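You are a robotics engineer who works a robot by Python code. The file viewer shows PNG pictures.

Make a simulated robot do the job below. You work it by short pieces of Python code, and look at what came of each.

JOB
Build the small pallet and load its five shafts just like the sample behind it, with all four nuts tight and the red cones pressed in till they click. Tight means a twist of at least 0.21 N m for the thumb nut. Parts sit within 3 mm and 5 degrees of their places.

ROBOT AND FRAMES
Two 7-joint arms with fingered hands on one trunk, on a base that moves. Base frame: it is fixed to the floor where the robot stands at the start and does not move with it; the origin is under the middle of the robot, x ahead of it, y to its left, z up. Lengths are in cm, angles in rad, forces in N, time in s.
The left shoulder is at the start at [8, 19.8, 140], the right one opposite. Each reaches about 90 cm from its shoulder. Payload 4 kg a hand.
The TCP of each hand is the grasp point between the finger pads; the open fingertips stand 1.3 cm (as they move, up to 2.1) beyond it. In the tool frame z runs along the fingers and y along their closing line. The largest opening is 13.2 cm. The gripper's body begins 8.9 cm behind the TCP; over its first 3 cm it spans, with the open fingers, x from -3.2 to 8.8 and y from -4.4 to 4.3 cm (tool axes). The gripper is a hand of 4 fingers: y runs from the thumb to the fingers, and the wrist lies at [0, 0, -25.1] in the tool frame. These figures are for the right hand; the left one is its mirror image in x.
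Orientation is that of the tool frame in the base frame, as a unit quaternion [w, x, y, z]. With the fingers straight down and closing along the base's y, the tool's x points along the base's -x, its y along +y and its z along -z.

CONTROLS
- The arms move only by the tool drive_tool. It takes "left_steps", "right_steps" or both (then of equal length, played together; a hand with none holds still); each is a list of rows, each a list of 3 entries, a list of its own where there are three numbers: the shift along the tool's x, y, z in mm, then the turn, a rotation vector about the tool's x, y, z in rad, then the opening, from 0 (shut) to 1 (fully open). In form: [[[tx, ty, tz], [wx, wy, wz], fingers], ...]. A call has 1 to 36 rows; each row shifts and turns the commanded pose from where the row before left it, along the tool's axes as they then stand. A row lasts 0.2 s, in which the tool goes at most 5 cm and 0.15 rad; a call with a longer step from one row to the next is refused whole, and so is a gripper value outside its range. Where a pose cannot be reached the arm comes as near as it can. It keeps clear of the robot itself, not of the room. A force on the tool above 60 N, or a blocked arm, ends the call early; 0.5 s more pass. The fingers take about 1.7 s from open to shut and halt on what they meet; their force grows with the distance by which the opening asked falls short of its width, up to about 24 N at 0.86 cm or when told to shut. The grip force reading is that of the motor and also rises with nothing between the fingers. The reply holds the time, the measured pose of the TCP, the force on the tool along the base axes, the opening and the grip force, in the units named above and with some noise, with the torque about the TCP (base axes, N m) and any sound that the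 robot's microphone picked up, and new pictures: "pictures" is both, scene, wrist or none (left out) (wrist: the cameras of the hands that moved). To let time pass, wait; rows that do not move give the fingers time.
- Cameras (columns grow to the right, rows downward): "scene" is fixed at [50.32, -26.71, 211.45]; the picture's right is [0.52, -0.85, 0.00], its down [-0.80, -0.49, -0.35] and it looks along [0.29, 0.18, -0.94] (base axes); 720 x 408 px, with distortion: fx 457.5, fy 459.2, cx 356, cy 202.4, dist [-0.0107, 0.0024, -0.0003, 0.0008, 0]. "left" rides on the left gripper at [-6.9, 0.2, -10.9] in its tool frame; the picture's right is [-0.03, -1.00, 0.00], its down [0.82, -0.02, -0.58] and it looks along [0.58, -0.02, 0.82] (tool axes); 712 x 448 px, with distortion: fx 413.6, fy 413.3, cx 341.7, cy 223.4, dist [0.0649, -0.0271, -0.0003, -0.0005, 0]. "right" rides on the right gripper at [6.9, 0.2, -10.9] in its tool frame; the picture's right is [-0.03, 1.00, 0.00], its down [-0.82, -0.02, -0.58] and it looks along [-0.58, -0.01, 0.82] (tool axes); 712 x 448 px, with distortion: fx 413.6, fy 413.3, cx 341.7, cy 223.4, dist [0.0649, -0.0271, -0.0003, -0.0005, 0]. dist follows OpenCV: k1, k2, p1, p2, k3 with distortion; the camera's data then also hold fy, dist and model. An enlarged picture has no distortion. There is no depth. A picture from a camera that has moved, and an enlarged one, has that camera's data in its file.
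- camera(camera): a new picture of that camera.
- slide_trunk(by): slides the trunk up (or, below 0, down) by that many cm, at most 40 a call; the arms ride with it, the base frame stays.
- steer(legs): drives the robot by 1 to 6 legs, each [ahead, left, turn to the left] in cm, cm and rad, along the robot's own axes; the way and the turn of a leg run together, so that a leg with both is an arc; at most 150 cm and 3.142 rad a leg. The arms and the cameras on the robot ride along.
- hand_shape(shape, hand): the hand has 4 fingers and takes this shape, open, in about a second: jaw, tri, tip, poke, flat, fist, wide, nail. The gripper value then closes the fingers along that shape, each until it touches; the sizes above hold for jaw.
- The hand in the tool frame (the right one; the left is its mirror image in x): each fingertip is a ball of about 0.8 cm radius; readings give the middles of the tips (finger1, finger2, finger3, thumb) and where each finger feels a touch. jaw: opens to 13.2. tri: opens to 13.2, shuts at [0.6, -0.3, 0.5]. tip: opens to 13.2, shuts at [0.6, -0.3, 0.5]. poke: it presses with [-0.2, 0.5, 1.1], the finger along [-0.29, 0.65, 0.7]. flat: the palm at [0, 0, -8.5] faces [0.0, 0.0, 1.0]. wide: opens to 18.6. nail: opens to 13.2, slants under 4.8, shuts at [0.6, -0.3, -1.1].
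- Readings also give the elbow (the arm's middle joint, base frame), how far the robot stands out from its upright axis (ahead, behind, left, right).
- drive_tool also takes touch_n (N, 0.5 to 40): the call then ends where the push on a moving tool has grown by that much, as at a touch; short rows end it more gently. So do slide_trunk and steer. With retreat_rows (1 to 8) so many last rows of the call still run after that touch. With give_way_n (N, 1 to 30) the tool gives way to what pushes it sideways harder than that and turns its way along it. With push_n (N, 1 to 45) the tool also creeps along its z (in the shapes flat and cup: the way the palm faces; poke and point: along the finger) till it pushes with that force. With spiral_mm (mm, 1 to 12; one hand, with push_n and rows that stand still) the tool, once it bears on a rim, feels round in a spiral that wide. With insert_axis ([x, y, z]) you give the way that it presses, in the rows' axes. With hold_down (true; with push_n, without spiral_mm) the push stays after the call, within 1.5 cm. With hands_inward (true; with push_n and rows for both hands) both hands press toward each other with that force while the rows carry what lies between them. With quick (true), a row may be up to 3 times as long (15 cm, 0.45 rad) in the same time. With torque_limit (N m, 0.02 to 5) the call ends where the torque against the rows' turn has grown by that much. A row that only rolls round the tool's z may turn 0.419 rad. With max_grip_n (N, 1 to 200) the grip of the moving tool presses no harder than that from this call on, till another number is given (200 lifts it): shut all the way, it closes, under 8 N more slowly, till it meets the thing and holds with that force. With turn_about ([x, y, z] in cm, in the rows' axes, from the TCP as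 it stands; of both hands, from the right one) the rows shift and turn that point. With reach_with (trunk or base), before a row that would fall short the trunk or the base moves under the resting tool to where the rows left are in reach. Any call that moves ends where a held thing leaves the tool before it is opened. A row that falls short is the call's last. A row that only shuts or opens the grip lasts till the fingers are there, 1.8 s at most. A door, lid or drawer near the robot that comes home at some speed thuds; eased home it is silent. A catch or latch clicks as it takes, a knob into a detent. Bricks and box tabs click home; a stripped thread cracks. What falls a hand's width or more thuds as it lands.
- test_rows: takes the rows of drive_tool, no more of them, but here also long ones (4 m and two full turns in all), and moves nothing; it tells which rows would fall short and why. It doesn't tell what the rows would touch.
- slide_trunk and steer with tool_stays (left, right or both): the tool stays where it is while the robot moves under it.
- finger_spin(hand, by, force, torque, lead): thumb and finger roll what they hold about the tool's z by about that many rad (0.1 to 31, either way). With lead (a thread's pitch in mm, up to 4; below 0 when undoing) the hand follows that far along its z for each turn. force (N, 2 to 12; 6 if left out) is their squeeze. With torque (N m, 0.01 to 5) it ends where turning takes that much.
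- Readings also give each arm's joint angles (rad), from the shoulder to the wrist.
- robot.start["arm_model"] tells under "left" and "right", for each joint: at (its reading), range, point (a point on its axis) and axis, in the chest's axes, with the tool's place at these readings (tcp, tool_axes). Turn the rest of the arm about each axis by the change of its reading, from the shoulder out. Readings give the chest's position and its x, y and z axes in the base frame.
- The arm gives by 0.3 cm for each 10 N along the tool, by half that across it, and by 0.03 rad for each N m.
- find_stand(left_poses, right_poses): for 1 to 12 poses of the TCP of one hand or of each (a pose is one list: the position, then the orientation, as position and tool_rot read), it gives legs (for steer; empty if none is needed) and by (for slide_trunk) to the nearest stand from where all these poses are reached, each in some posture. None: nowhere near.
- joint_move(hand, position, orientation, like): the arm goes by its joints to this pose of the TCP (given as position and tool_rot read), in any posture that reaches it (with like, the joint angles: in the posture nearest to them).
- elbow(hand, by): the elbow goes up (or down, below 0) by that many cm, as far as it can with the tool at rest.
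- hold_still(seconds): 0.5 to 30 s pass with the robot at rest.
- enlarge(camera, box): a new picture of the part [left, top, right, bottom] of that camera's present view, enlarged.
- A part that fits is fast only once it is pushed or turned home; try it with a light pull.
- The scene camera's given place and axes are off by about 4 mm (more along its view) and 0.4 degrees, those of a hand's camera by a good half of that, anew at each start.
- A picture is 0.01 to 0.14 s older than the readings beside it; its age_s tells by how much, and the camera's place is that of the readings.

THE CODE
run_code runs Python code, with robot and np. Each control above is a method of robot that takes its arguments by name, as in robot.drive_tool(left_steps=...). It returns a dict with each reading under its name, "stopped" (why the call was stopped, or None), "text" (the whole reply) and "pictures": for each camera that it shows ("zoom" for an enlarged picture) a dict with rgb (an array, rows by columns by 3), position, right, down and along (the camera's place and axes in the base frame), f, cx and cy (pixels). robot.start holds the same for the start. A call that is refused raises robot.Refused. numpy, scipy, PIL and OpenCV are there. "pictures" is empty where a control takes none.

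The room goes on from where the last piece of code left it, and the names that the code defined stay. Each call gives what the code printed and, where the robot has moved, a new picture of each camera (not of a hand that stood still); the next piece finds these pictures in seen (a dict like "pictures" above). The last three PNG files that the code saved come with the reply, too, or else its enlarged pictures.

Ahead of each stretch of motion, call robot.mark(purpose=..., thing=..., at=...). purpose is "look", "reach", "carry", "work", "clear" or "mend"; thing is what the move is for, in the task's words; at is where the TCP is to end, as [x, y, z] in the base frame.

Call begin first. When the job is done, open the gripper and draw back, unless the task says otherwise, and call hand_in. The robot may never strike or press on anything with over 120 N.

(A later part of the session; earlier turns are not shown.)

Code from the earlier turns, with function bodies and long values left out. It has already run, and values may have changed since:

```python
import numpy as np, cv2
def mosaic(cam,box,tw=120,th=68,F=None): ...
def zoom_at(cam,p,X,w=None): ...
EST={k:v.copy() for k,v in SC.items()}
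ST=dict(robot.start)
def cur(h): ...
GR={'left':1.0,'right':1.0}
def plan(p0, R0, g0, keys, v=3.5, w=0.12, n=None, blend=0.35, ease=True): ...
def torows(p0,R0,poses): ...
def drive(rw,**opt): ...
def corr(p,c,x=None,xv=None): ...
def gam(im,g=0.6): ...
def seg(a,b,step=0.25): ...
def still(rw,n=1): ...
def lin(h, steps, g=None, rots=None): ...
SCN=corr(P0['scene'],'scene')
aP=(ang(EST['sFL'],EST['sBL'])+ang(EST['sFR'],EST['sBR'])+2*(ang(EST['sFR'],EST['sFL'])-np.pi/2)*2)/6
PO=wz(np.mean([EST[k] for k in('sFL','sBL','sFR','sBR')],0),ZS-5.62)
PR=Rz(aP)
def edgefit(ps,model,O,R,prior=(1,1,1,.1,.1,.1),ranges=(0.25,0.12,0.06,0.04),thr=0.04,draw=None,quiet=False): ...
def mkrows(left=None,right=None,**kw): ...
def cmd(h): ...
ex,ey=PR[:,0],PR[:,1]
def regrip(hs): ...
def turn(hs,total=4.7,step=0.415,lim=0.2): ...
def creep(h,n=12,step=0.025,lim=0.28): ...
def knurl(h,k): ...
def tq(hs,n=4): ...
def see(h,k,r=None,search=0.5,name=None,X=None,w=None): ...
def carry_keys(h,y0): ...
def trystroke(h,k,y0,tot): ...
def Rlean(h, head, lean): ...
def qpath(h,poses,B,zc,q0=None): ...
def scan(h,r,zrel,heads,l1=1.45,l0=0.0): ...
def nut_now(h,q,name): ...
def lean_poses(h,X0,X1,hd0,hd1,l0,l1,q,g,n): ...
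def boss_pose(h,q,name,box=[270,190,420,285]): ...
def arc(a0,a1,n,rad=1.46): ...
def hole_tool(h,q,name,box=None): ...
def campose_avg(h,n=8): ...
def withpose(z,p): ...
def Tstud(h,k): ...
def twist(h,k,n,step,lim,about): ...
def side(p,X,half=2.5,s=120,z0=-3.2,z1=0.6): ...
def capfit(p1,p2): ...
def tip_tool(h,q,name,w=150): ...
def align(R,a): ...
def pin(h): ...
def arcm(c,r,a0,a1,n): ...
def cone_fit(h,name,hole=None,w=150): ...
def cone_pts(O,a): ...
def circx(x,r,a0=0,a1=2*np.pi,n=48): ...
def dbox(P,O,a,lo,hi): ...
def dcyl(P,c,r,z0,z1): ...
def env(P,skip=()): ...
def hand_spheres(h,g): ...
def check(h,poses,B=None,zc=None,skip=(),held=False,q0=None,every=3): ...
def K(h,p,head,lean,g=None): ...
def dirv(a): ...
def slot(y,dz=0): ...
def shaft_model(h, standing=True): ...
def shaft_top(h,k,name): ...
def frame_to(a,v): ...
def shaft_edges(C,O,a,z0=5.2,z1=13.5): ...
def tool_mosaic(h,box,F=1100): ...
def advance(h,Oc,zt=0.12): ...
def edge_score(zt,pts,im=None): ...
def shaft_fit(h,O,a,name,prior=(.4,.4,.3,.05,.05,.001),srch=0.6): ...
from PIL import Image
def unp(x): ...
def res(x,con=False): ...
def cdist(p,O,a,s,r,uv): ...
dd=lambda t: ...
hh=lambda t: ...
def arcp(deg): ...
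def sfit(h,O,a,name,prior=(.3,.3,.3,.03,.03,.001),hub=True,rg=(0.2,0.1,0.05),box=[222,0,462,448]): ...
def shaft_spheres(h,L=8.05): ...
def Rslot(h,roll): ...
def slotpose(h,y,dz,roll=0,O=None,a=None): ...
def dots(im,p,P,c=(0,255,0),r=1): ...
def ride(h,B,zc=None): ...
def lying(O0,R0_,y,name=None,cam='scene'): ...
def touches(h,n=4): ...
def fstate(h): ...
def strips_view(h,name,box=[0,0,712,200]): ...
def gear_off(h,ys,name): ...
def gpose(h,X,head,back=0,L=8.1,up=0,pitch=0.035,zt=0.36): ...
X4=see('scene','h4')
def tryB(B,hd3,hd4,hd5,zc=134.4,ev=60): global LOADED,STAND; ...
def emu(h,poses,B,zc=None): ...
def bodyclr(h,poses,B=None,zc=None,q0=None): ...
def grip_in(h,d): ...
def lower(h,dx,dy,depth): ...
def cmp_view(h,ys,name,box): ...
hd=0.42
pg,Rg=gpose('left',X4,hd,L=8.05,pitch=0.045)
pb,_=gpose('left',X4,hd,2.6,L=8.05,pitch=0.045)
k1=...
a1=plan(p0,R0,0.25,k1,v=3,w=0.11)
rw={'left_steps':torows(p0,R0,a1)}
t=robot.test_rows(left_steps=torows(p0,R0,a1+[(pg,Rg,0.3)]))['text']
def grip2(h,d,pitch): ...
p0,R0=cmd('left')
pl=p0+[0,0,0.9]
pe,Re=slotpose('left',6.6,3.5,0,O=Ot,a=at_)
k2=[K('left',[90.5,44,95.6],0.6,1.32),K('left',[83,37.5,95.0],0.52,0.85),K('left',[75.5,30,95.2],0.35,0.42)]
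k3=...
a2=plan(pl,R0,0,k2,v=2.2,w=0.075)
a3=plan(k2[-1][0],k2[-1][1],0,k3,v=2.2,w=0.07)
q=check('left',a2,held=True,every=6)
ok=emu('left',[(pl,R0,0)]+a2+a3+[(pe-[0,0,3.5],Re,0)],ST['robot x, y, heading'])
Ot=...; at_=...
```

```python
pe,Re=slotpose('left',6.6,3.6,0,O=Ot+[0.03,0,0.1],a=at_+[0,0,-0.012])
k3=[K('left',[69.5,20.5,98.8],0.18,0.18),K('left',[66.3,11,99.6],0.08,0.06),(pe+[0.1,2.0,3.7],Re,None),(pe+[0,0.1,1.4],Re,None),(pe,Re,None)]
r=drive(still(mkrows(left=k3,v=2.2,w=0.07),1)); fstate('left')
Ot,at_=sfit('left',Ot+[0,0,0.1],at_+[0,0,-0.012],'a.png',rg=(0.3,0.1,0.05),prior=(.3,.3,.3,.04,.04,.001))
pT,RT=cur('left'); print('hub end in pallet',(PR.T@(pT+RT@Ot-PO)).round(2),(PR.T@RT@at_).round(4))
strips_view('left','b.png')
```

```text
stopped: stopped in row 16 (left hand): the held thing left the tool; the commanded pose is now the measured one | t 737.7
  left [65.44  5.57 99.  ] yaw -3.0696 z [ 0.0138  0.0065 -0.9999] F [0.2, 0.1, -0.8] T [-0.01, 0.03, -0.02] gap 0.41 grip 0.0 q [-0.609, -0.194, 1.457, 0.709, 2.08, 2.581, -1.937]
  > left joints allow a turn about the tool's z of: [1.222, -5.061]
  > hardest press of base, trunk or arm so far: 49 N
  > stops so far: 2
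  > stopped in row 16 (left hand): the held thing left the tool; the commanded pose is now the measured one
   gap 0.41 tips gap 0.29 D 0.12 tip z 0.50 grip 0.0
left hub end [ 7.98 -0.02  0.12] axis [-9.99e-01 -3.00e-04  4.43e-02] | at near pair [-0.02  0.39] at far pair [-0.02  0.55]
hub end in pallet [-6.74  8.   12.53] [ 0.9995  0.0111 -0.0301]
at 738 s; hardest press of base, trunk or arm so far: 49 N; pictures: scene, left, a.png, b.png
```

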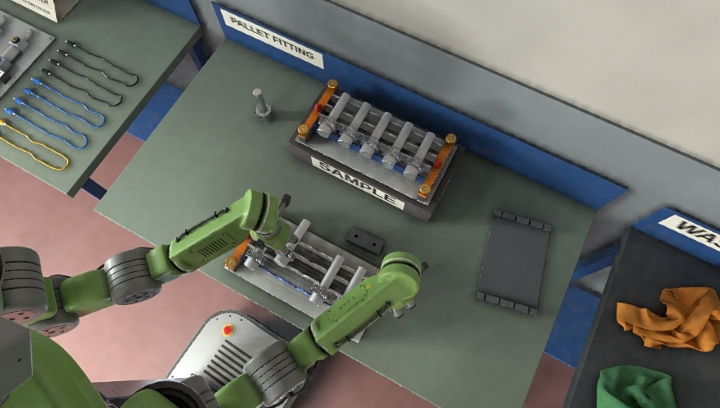

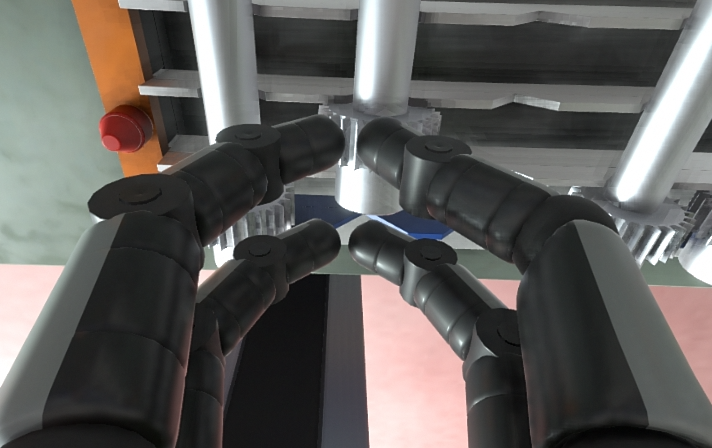

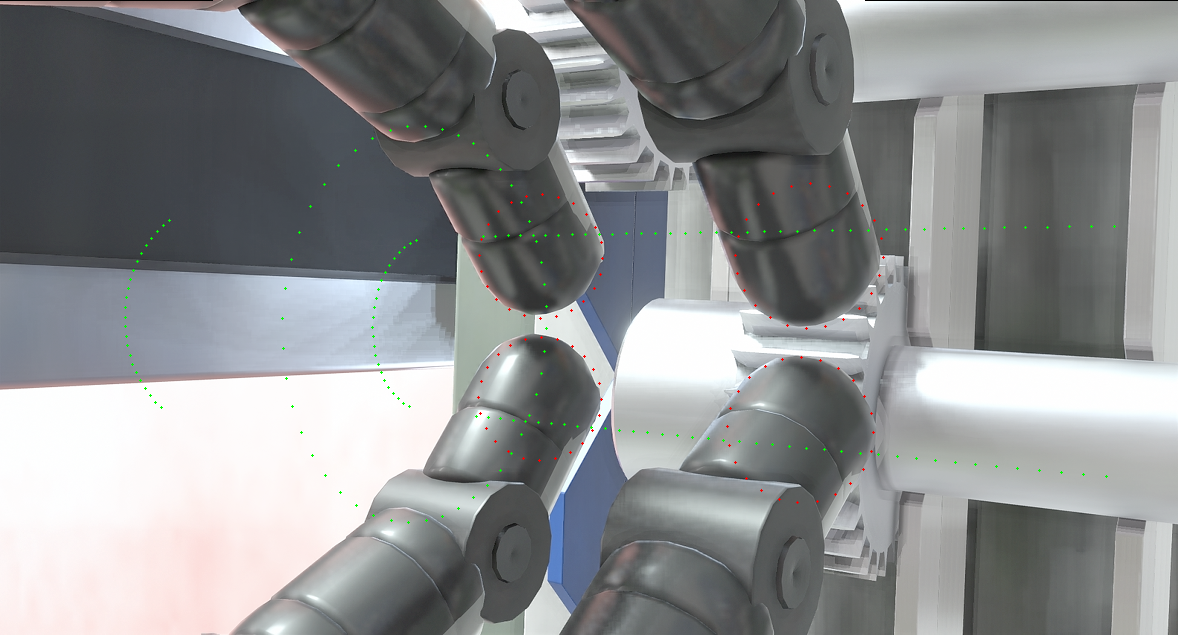

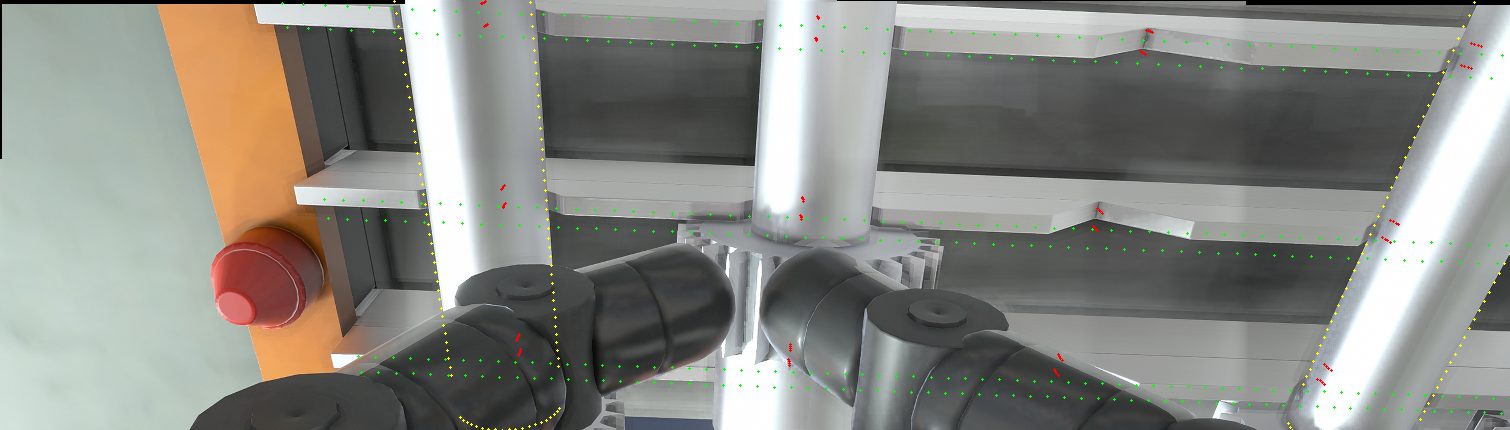

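```python
print(r['text'])
zs=corr(zoom_at('scene',SCN,PO+PR@np.array([2,4,5.2]),130),'scene'); Image.fromarray(gam(zs['rgb'],0.8)).resize((1440,822)).save('a.png')
for k in('sFR','sBR','sFL','sBL'): see('scene',k,r=0.3,X=EST[k],search=0.3)
for y in(-13.2,-6.6,13.2): lying(PO,PR,y)
```

```text
clock: 737.7
left_position: [65.44, 5.57, 99.0]
left_tool_rot: [0.007, -0.036, 0.999, 0.003]
left_ft_force: [0.2, 0.1, -0.8]
left_torque: [-0.01, 0.03, -0.02]
left_finger_gap: 0.41
left_grip_force: 0.0
left_shape: tip
left_fingertips: [[-1.83, 0.9, 0.52], [1.86, 0.91, 0.46], [1.88, -0.94, 0.53], [-1.79, -1.03, 0.49]]
left_joint angles: [-0.609, -0.194, 1.457, 0.709, 2.08, 2.581, -1.937]
left_elbow: [40.86, 22.32, 115.69]
right_position: [69.81, -25.22, 95.65]
right_tool_rot: [-0.001, 0.98, -0.201, -0.001]
right_ft_force: [-0.5, 0.0, -0.2]
right_torque: [0.01, 0.03, 0.0]
right_finger_gap: 3.92
right_grip_force: 0.1
right_shape: tip
right_fingertips: [[1.83, 2.69, 0.53], [-1.87, 2.73, 0.5], [-1.83, -2.7, 0.56], [1.76, -2.74, 0.5]]
right_joint angles: [0.375, -0.25, 1.529, 0.562, 2.281, 2.332, -2.409]
right_elbow: [41.33, -13.93, 116.17]
left joints allow a turn about the tool's z of: [1.222, -5.061]
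trunk travel left (down, up): [-74.7, 9.3]
robot x, y, heading: [21.31, 10.47, -0.003]
stands out: [57.6, 27.5, 29.2, 42.7]
chest position: [21.57, 10.58, 133.7]
chest axes: [[1.0, -0.005, -0.0019], [0.005, 1.0, 0.0005], [0.0019, -0.0005, 1.0]]
hardest press of base, trunk or arm so far: 49 N
stops so far: 2
stopped in row 16 (left hand): the held thing left the tool; the commanded pose is now the measured one
scene sFR [ 57.3  -21.59  91.87] [-0.24 -0.05  0.  ] 0.325
scene sBR [ 74.23 -20.89  91.86] [ 0.13 -0.36  0.  ] 0.297
scene sFL [55.3  15.35 91.87] [0.02 0.01 0.  ] 0.312
scene sBL [71.82 16.63 91.86] [-0.05  0.29  0.  ] 0.295
y -13.2 centre [  0.02 -13.17   5.22] axis [ 1.    -0.011 -0.001]
y -6.6 centre [-0.02 -6.59  5.22] axis [ 1.    -0.011 -0.001]
y 13.2 centre [-0.16 13.28  5.24] axis [1.    0.008 0.003]
at 738 s; hardest press of base, trunk or arm so far: 49 N; pictures: a.png
```

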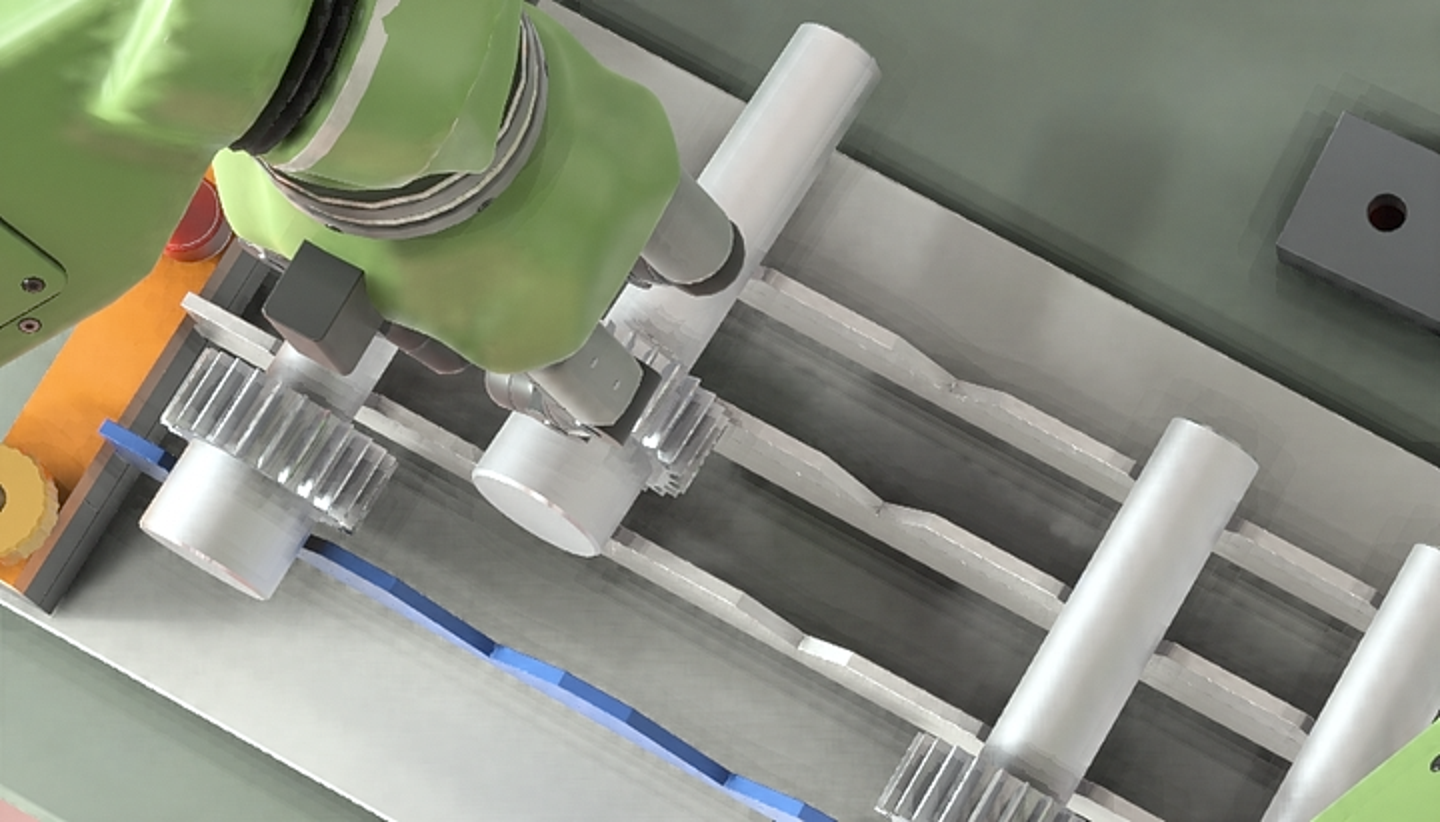

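```python
zl=corr(mosaic('left',[250,0,480,230],tw=150,th=95,F=1400),'left')
zs=corr(zoom_at('scene',SCN,PO+PR@np.array([4,6.6,5.2]),120),'scene')
def smodel(C,O,a,parts):
    Rs=frame_to(a,C-O); d=(C-O)@Rs[:,0]; out=[]
    for r_,za,zb in parts:
        t=np.arccos(r_/d)
        for s in(1,-1): out.append(seg([r_*np.cos(t),s*r_*np.sin(t),za],[r_*np.cos(t),s*r_*np.sin(t),zb],0.15))
    return out,Rs
best=None
a=PR@np.array([1,0,-0.11]); a/=np.linalg.norm(a); O=PO+PR@np.array([-3.0,6.6,6.15])
for it in range(2):
    out,Rs=smodel(zs['position'],O,a,((1.2,10.3,13.6),(1.8,0.2,1.2))); out+=[arcm([0,0,13.88],1.2,-1.2,1.2,30),arcm([0,0,0.0],1.7,np.pi-1.3,np.pi+1.3,24),arcm([0,0,0.0],1.7,-1.0,1.0,20)]
    m=np.vstack(out); Of,Rf=edgefit([zs],m,O,Rs,prior=(.001,.5,.6,.05,.002,.001),ranges=(0.5,0.25,0.1,0.06),thr=0.03,quiet=True); O,a=Of,Rf[:,2]
print('scene',(PR.T@(O-PO)).round(2),(PR.T@a).round(3))
im=gam(zs['rgb'],0.8).copy(); dots(im,zs,O+m[:,:3]@Rf.T); Image.fromarray(im).resize((1440,822)).save('a.png')
out,Rs=smodel(zl['position'],O,a,((1.2,4.8,9.5),(1.8,0.2,2.0))); m=np.vstack(out+[arcm([0,0,0.1],1.8,-1.2,1.2,24),arcm([0,0,4.4],1.2,-1.3,1.3,20)])
im=gam(zl['rgb'],0.9).copy(); dots(im,zl,O+m[:,:3]@Rs.T)
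for x in(-1.8,1.8,5.4):
    for dx in(-0.2,0.2): dots(im,zl,PO+np.array([[x+dx,y,5.05] for y in np.arange(0,13,0.3)])@PR.T,(255,0,0))
Image.fromarray(im).save('b.png'); Od,ad=O.copy(),a.copy()
```

```text
scene [-2.54  6.64  6.11] [ 0.994 -0.013 -0.112]
at 738 s; hardest press of base, trunk or arm so far: 49 N; pictures: a.png, b.png
```

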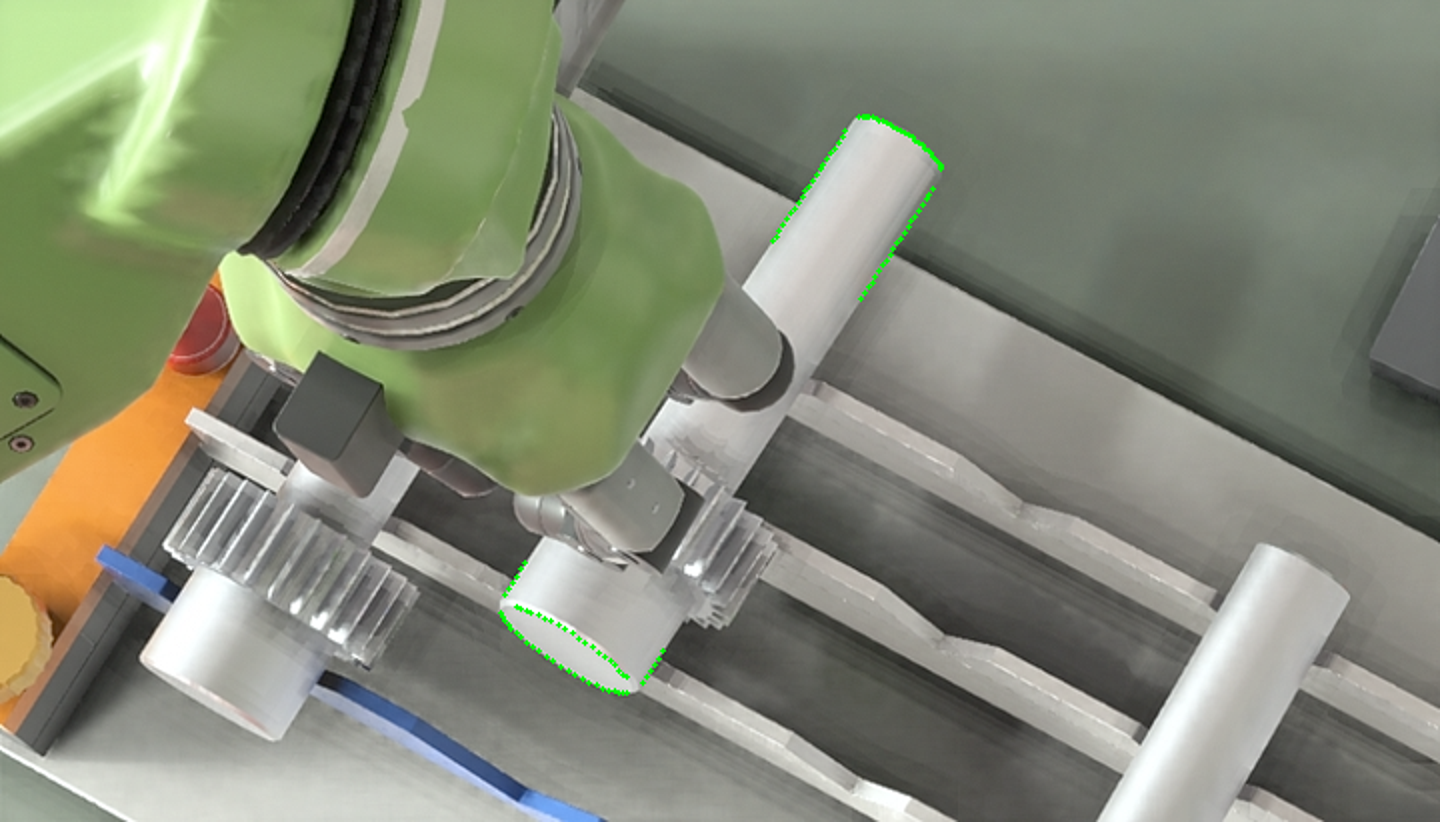

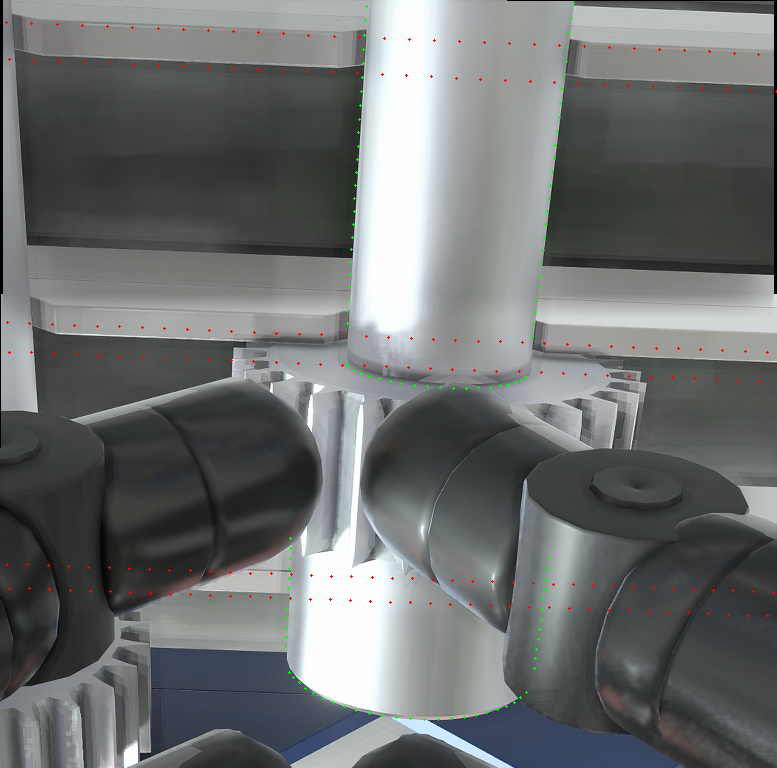

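```python
GR['left']=0.03
Rg=Rlean('left',aP-0.012,-0.005); pg=PO+PR@np.array([5.44,6.54,5.5])
robot.mark(purpose='mend',thing='shaft',at=[float(x) for x in pg])
r=drive(still(mkrows(left=[(pg+[-0.3,0,5.6],Rg,0.27),(pg+[0,0,3.5],Rg,0.27),(pg+[0,0,0.9],Rg,0.27)],v=1.5),1),touch_n=8)
pT,RT=cur('left'); print(RT.T@(Od-pT),RT.T@ad)
Ot,at_=sfit('left',RT.T@(Od-pT),RT.T@ad,'a.png',rg=(0.4,0.2,0.1,0.05),prior=(.3,.3,.3,.01,.005,.001))
```

```text
stopped: None | t 742.4
  left [69.73  4.14 92.74] yaw -3.0876 z [-2.e-03 -1.e-04 -1.e+00] F [0.2, 0.4, -0.7] T [-0.02, 0.01, 0.01] gap 3.49 grip 0.1 q [-0.574, 0.042, 1.094, 0.709, 2.274, 2.337, -1.805]
  > left joints allow a turn about the tool's z of: [1.396, -5.236]
  > hardest press of base, trunk or arm so far: 49 N
  > stops so far: 2
[7.96397767 0.16518729 0.40015988] [-0.99392712 -0.00590075  0.10988202]
left hub end [7.86 0.18 0.21] axis [-0.9924 -0.0053  0.1227] | at near pair [0.15 0.95] at far pair [0.13 1.4 ]
at 742 s; hardest press of base, trunk or arm so far: 49 N; pictures: scene, left, a.png
```

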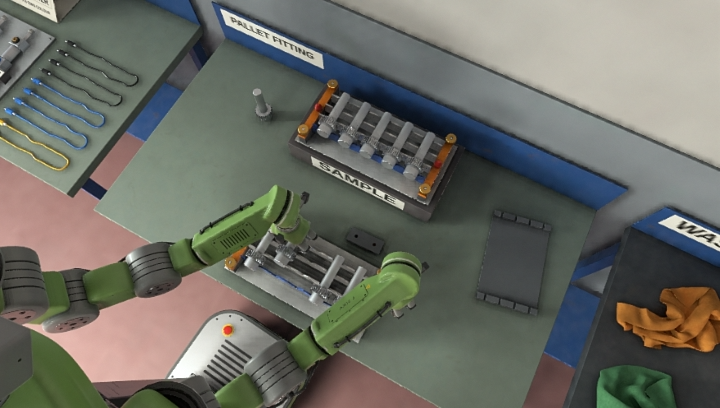

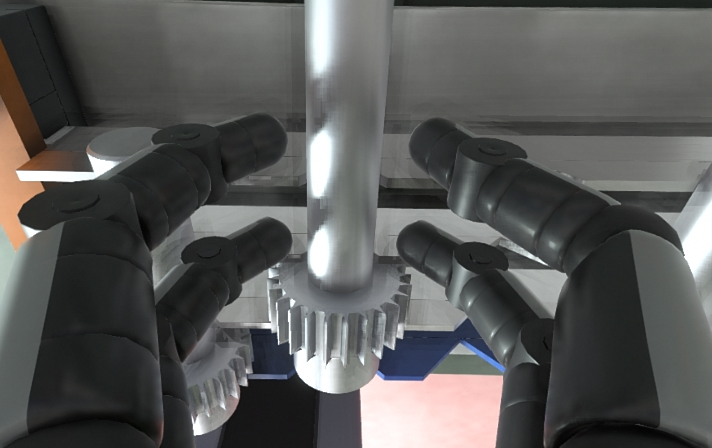

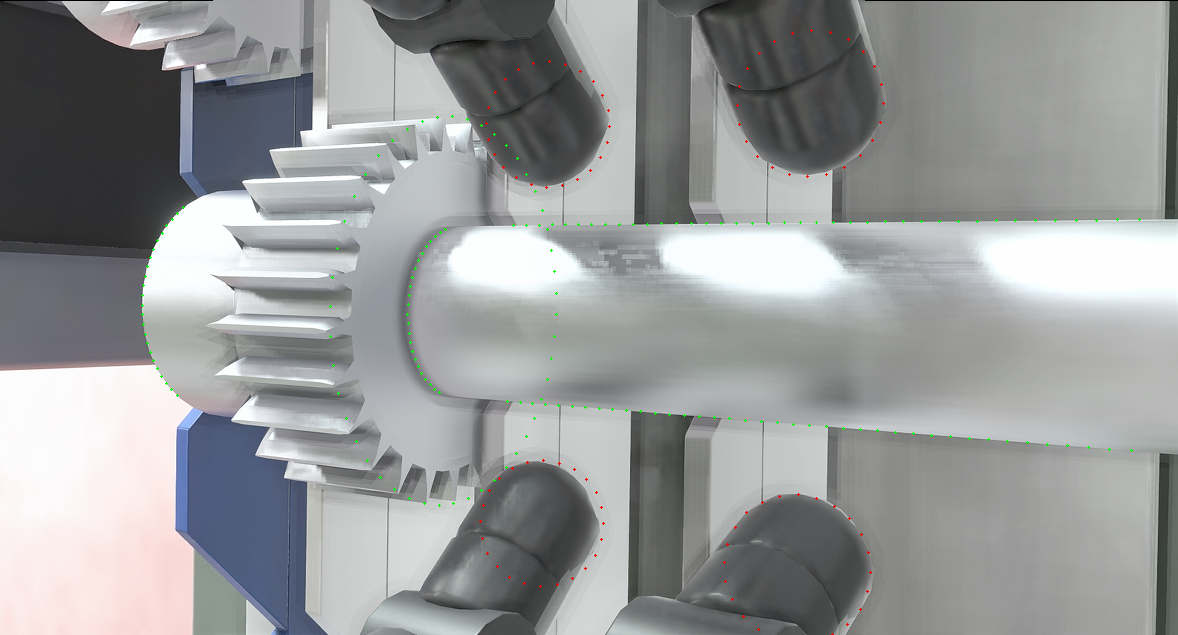

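```python
d=np.array([-0.06,0.13,0.95])*10
r=drive({'left_steps':[[list(map(float,d*w)),[0,0,0],g_] for w,g_ in zip((0.35,0.35,0.2,0.1),(0.27,0.27,0.22,0.22))]+[[[0,0,0],[0,0,0],0.22]]+[[[0,0,0],[0,0,0],0.0]]*3},max_grip_n=4); fstate('left')
Ot,at_=sfit('left',Ot-d/10,at_,'a.png',rg=(0.3,0.2,0.1,0.05),prior=(.3,.3,.3,.01,.005,.001)); zn=(Ot+at_*(Ot[0]-1.8))[2]
if -0.12<zn<0.2:
    r=drive({'left_steps':[[[0,0,0],[0,0,0],0.0]]*5},max_grip_n=22); fstate('left')
    Ot,at_=sfit('left',Ot,at_,'a.png',rg=(0.3,0.2,0.1,0.05),prior=(.3,.3,.3,.01,.01,.001))
```

```text
stopped: None | t 744.4
  left [69.72  4.38 91.68] yaw -3.0896 z [ 0.  0. -1.] F [-0.2, -2.8, 0.6] T [-0.01, -0.05, -0.04] gap 1.95 grip 3.9 q [-0.569, 0.037, 1.07, 0.721, 2.295, 2.307, -1.789]
  > left_mean force: [0.17, -0.88, 0.09]
  > left_touch: [[-1.76, 1.08, 0.52], [1.78, 1.12, 0.5], [1.75, -1.16, 0.3], [-1.73, -1.34, 0.73]]
  > right_mean force: [0.0, 0.11, -0.1]
  > left joints allow a turn about the tool's z of: [1.396, -5.236]
  > hardest press of base, trunk or arm so far: 49 N
  > stops so far: 2
   gap 1.95 tips gap 1.94 D 0.01 tip z 0.50 grip 3.9
left hub end [ 7.88 -0.01 -0.79] axis [-0.9917 -0.0042  0.1287] | at near pair [-0.03 -0.  ] at far pair [-0.05  0.46]
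stopped: None | t 745.5
  left [69.74  4.39 91.55] yaw -3.0896 z [-0.0039 -0.0021 -1.    ] F [-1.4, -2.8, -0.2] T [0.05, -0.19, -0.03] gap 1.92 grip 22.2 q [-0.567, 0.037, 1.068, 0.723, 2.3, 2.306, -1.791]
  > left_mean force: [-0.08, -2.41, 0.06]
  > left_touch: [[-1.8, 1.14, 0.38], [1.82, 1.16, 0.29], [1.84, -1.23, 0.26], [-1.82, -1.25, 0.51]]
  > right_mean force: [0.01, 0.16, 0.09]
  > left joints allow a turn about the tool's z of: [1.396, -5.236]
  > hardest press of base, trunk or arm so far: 49 N
  > stops so far: 2
   gap 1.92 tips gap 1.65 D 0.27 tip z 0.50 grip 22.2
left hub end [ 7.88 -0.05 -0.88] axis [-0.9917  0.0016  0.1282] | at near pair [-0.04 -0.09] at far pair [-0.03  0.37]
at 746 s; hardest press of base, trunk or arm so far: 49 N; pictures: scene, left, a.png
```

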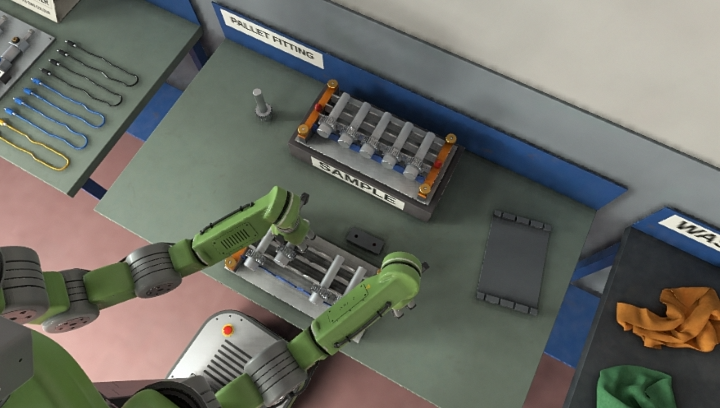

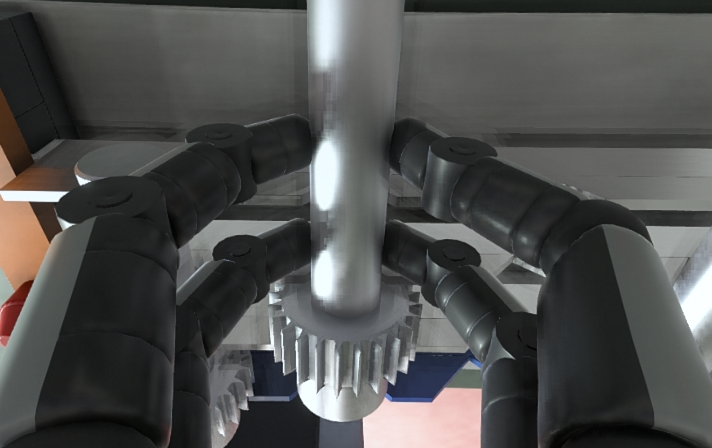

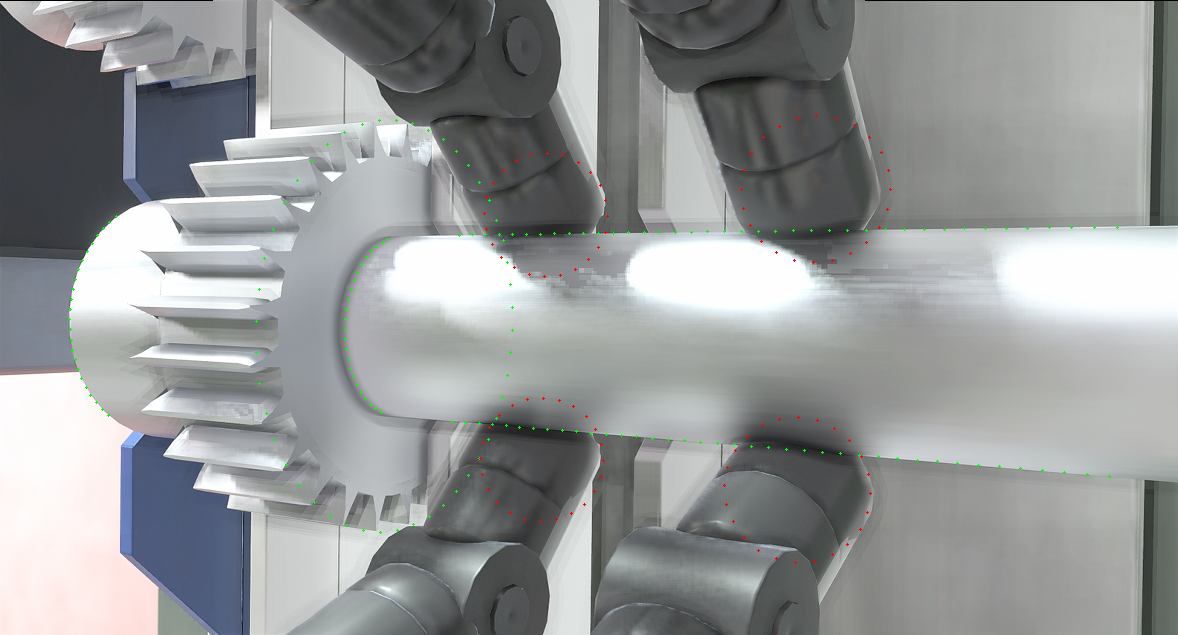

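```python
robot.mark(purpose='mend',thing='shaft',at=[float(x) for x in slotpose('left',6.6,0,0,O=Ot,a=at_)[0]])
r=drive(still(lin('left',[np.array([0,0,d])-ey*0.02-ex*0.02 for d in(0.1,0.15,0.15,0.2,0.2,0.2)]),2)); fstate('left')
Ot,at_=sfit('left',Ot,at_,'a.png',rg=(0.4,0.2,0.1,0.05),prior=(.3,.3,.3,.03,.03,.001)); zn=(Ot+at_*(Ot[0]-1.8))[2]
if not r['stopped'] and r['left_mean force'][2]<-7 and zn<0.2:
    p0,R0=cmd('left'); pe,Re=slotpose('left',6.6,3.6,0,O=Ot+[0.04,0,0],a=at_)
    ks=[(p0+[0,0,3.0],R0,None),(pe+ex*1.0+[0,0,0.4],Re,None),(pe,Re,None)]
    rw=still(mkrows(left=ks,v=0.9,w=0.04),1); t=robot.test_rows(**rw)['text']; print(t)
    if 'every row' in t:
        r=drive(rw); fstate('left')
        Ot,at_=sfit('left',Ot,at_,'a.png',rg=(0.3,0.1,0.05),prior=(.3,.3,.3,.04,.04,.001))
        pT,RT=cur('left'); print('hub end in pallet',(PR.T@(pT+RT@Ot-PO)).round(2),(PR.T@RT@at_).round(4))
        strips_view('left','b.png')
```

```text
stopped: None | t 747.6
  left [69.64  4.21 92.57] yaw -3.0956 z [-0.004   0.0019 -1.    ] F [0.5, 0.3, -9.4] T [0.04, -0.28, 0.0] gap 1.92 grip 22.2 q [-0.574, 0.035, 1.1, 0.709, 2.272, 2.34, -1.813]
  > left_mean force: [-0.14, -0.08, -8.5]
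  > left_touch: [[-1.83, 1.1, 0.45], [1.76, 1.1, 0.35], [1.82, -1.14, 0.28], [-1.72, -1.25, 0.53]]
  > right_mean force: [0.45, 0.16, -0.56]
  > left joints allow a turn about the tool's z of: [1.396, -5.236]
  > hardest press of base, trunk or arm so far: 49 N
  > stops so far: 2
   gap 1.92 tips gap 1.70 D 0.22 tip z 0.49 grip 22.2
left hub end [ 7.89 -0.04 -0.75] axis [-0.9935  0.002   0.1135] | at near pair [-0.02 -0.06] at far pair [-0.02  0.36]
every row is in reach
left fingertips at the last pose, as now bent (base frame): [[67.0, 5.8, 95.0], [63.5, 5.5, 94.5], [63.7, 2.2, 94.5], [67.2, 2.5, 94.9]]
stopped: None | t 750.2
  left [65.12  4.01 95.27] yaw -3.0836 z [ 0.1096  0.0092 -0.9939] F [-0.1, -0.8, -8.7] T [-0.02, -0.26, 0.01] gap 1.87 grip 21.6 q [-0.675, -0.236, 1.286, 0.908, 2.159, 2.388, -1.761]
  > left_touch: [[-1.84, 1.07, 0.39], [1.75, 1.06, 0.28], [1.82, -1.22, 0.27], [-1.79, -1.24, 0.44]]
  > left joints allow a turn about the tool's z of: [1.396, -5.061]
  > hardest press of base, trunk or arm so far: 49 N
  > stops so far: 2
   gap 1.87 tips gap 1.65 D 0.23 tip z 0.48 grip 21.6
left hub end [ 7.91 -0.04 -0.76] axis [-0.9935  0.0025  0.1141] | at near pair [-0.02 -0.06] at far pair [-0.01  0.36]
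hub end in pallet [-7.12  6.56  8.91] [ 1.0e+00 -1.0e-04 -4.1e-03]
at 750 s; hardest press of base, trunk or arm so far: 49 N; pictures: scene, left, a.png, b.png
```

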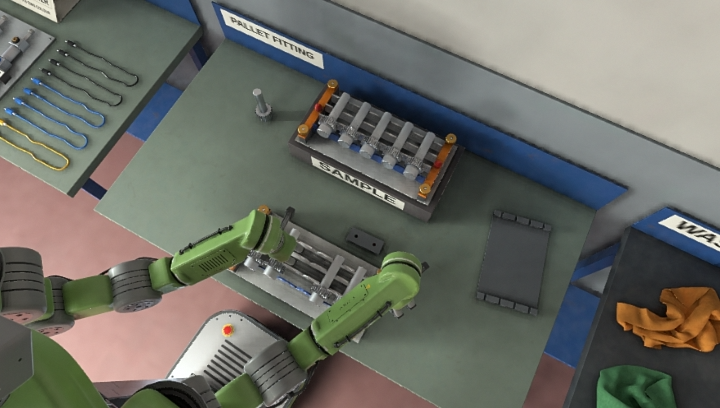

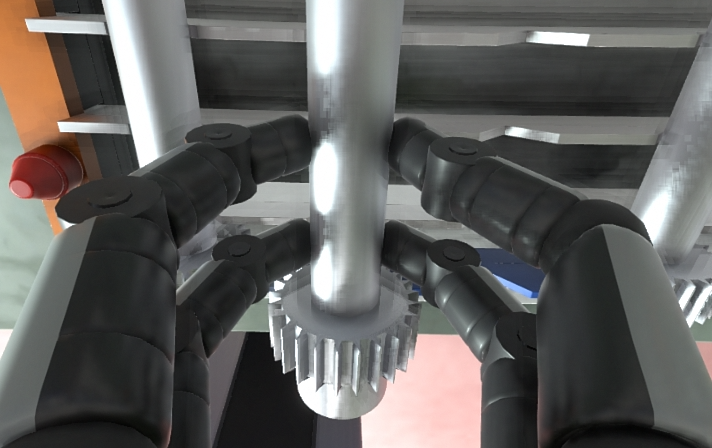

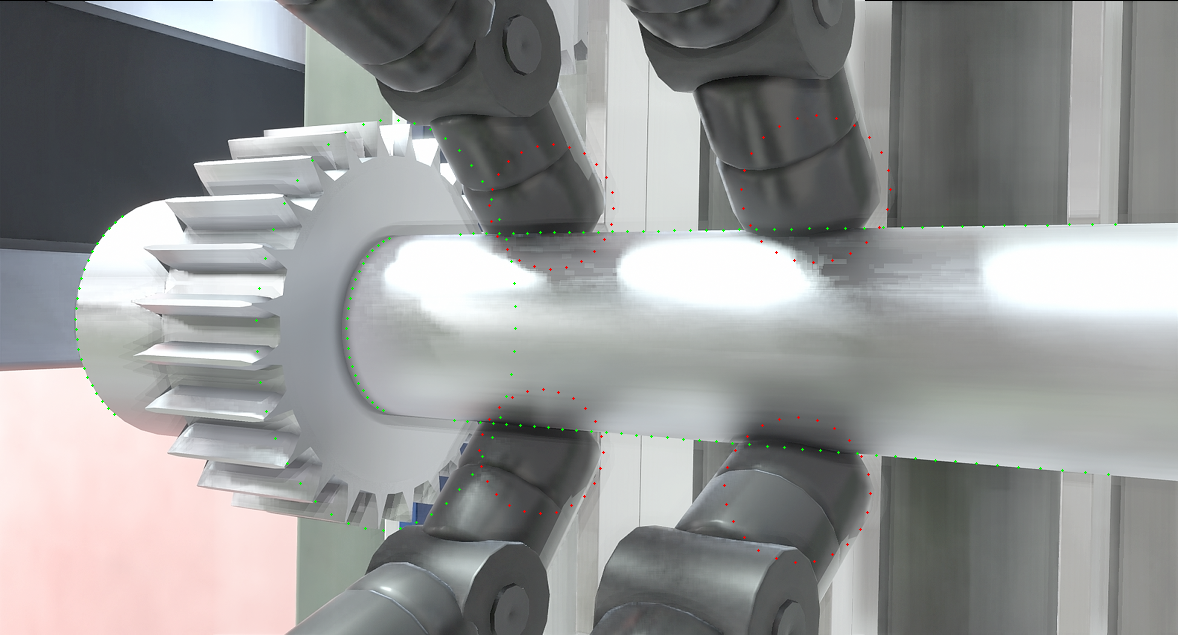

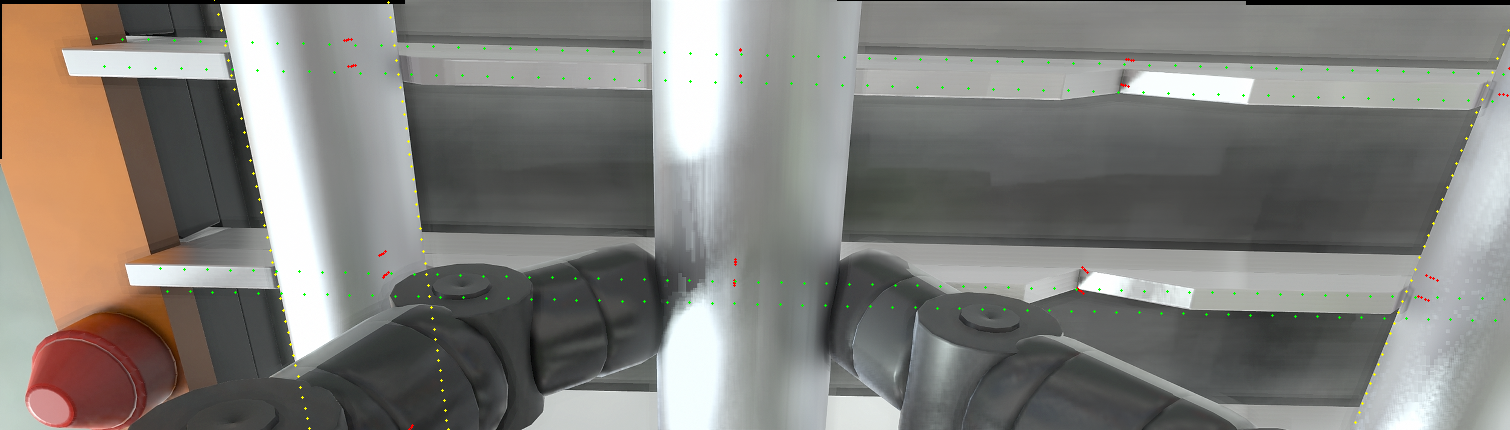

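```python
robot.mark(purpose='carry',thing='shaft',at=[65.12,4.05,91.6])
r=lower('left',0.02,0.05,3.62)
Ot,at_=sfit('left',Ot,at_,'a.png',rg=(0.4,0.2,0.1,0.05),prior=(.3,.3,.3,.04,.04,.001))
pT,RT=cur('left'); print('hub end in pallet',(PR.T@(pT+RT@Ot-PO)).round(2),(PR.T@RT@at_).round(4))
strips_view('left','b.png')
```

```text
stopped: stopped in row 14 (left hand): the force on the tool changed by as much as was asked; the commanded pose now lies on the row's line, as far along as the tool got | t 753.6
  left [65.38  4.2  91.67] yaw -3.0857 z [ 0.1096  0.0091 -0.9939] F [1.8, -0.9, -6.0] T [0.0, -0.24, -0.08] gap 1.86 grip 23.1 q [-0.672, -0.223, 1.171, 0.944, 2.238, 2.274, -1.684]
  > left_touch: [[-1.76, 1.06, 0.51], [1.78, 1.14, 0.29], [1.84, -1.18, 0.29], [-1.83, -1.2, 0.53]]
  > left joints allow a turn about the tool's z of: [1.396, -5.061]
  > hardest press of base, trunk or arm so far: 49 N
  > stops so far: 2
  > stopped in row 14 (left hand): the force on the tool changed by as much as was asked; the commanded pose now lies on the row's line, as far along as the tool got
   gap 1.86 tips gap 1.65 D 0.22 tip z 0.48 grip 23.1
left hub end [ 7.95  0.02 -0.79] axis [-0.9932 -0.0034  0.116 ] | at near pair [-0.   -0.07] at far pair [-0.02  0.35]
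hub end in pallet [-6.9   6.8   5.33] [ 0.9999 -0.0081 -0.0061]
at 754 s; hardest press of base, trunk or arm so far: 49 N; pictures: scene, left, a.png, b.png
```

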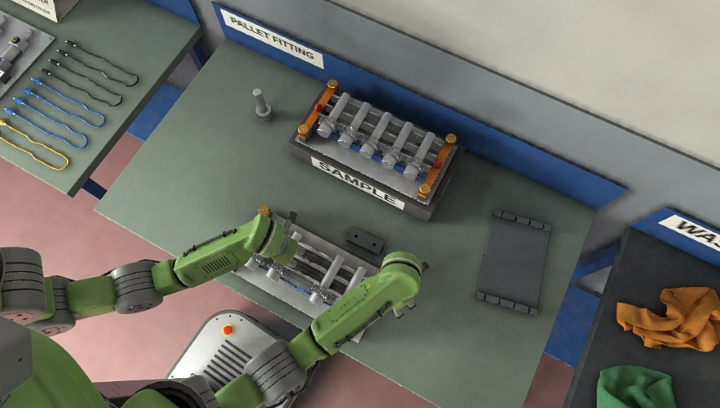

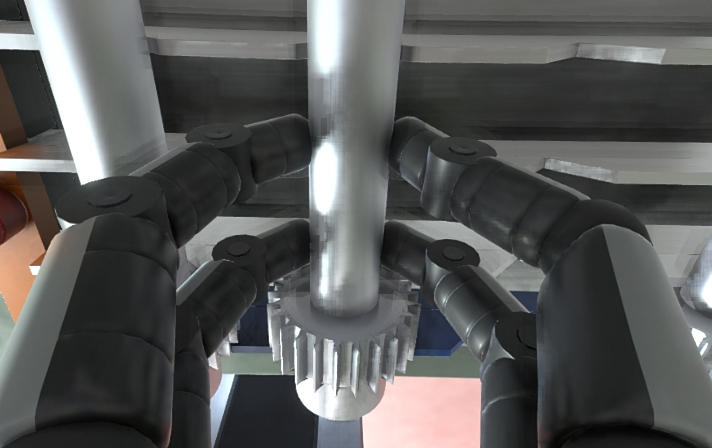

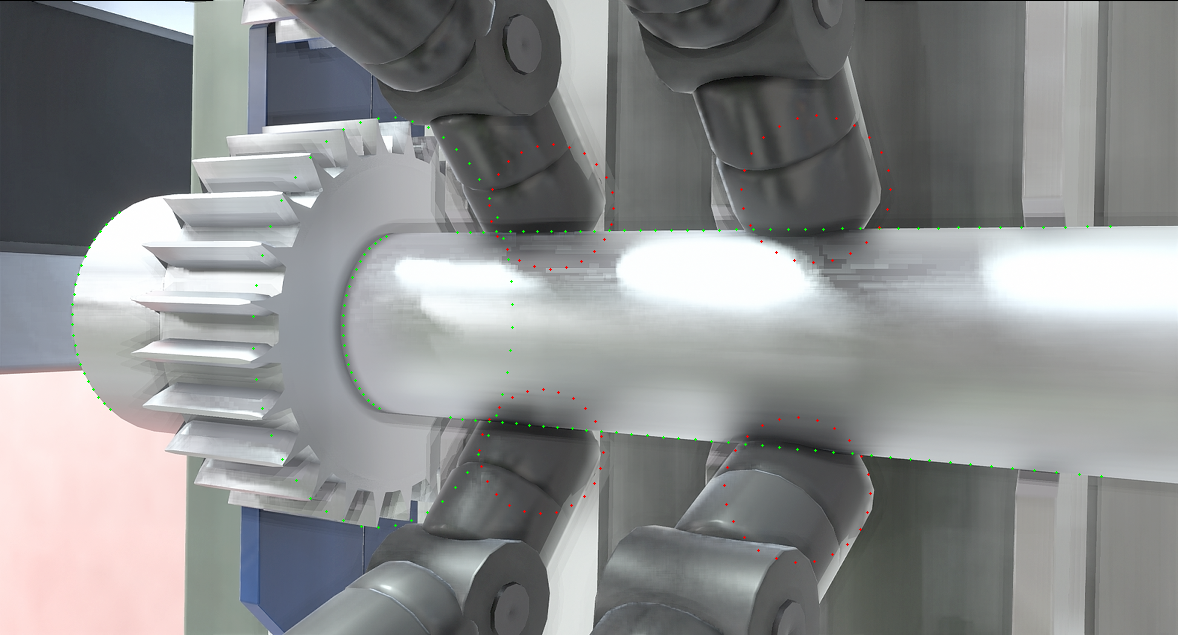

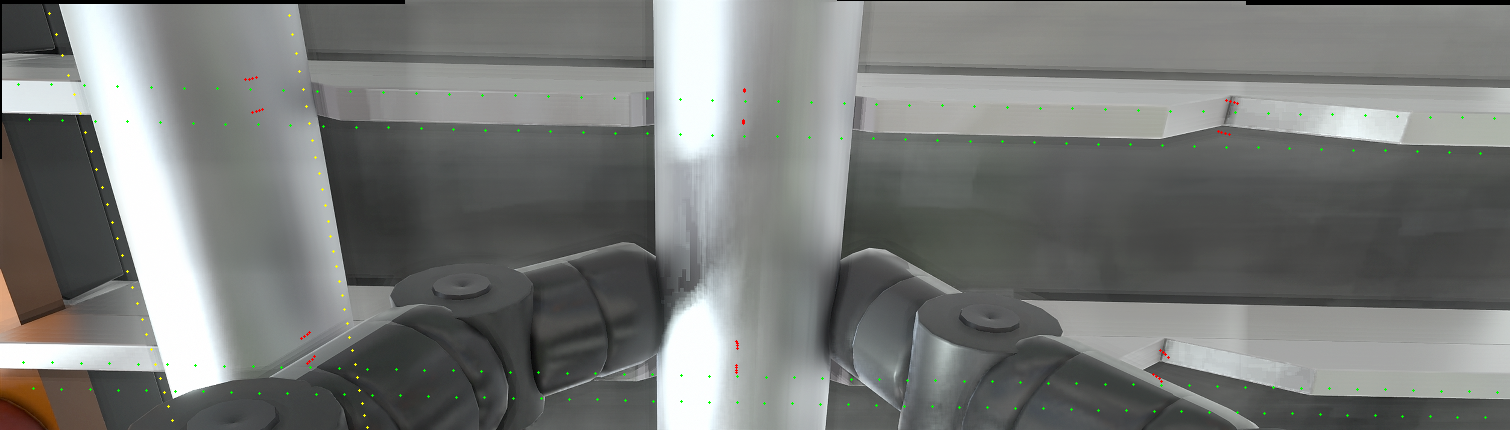

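```python
r=drive(still(lin('left',[-ey*0.05+[0,0,-0.09],-ey*0.05+[0,0,-0.09]]),1))
robot.mark(purpose='clear',thing='shaft',at=[65.3,4.1,96.8])
rw=lin('left',[[0,0,d] for d in(0.4,0.9,1.3,1.3,1.0,0.4)],g=0.24); rw['left_steps']=[[[0,0,0],[0,0,0],0.24]]*2+rw['left_steps']
r=drive(rw); fstate('left')
cmp_view('left',(13.2,6.6),'a.png',[140,170,450,345])
```

```text
stopped: None | t 754.3
  left [65.38  4.19 91.64] yaw -3.0855 z [ 0.1117  0.0071 -0.9937] F [0.6, 1.7, -1.9] T [0.04, -0.22, -0.09] gap 1.86 grip 21.9 q [-0.674, -0.22, 1.166, 0.944, 2.241, 2.271, -1.681]
  > left_touch: [[-1.8, 1.15, 0.41], [1.77, 1.09, 0.24], [1.77, -1.18, 0.37], [-1.8, -1.22, 0.55]]
  > left joints allow a turn about the tool's z of: [1.396, -5.061]
  > hardest press of base, trunk or arm so far: 49 N
  > stops so far: 2
stopped: None | t 758.0
  left [65.3   4.17 96.72] yaw -3.0858 z [ 0.1096  0.0111 -0.9939] F [0.2, 1.0, -0.7] T [-0.04, 0.0, 0.01] gap 3.24 grip 0.1 q [-0.67, -0.23, 1.328, 0.883, 2.124, 2.436, -1.805]
  > left joints allow a turn about the tool's z of: [1.396, -5.061]
  > hardest press of base, trunk or arm so far: 49 N
  > stops so far: 2
   gap 3.24 tips gap 3.16 D 0.08 tip z 0.48 grip 0.1
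px/cm hub, base 75.2 92.7
at 758 s; hardest press of base, trunk or arm so far: 49 N; pictures: scene, left, a.png
```

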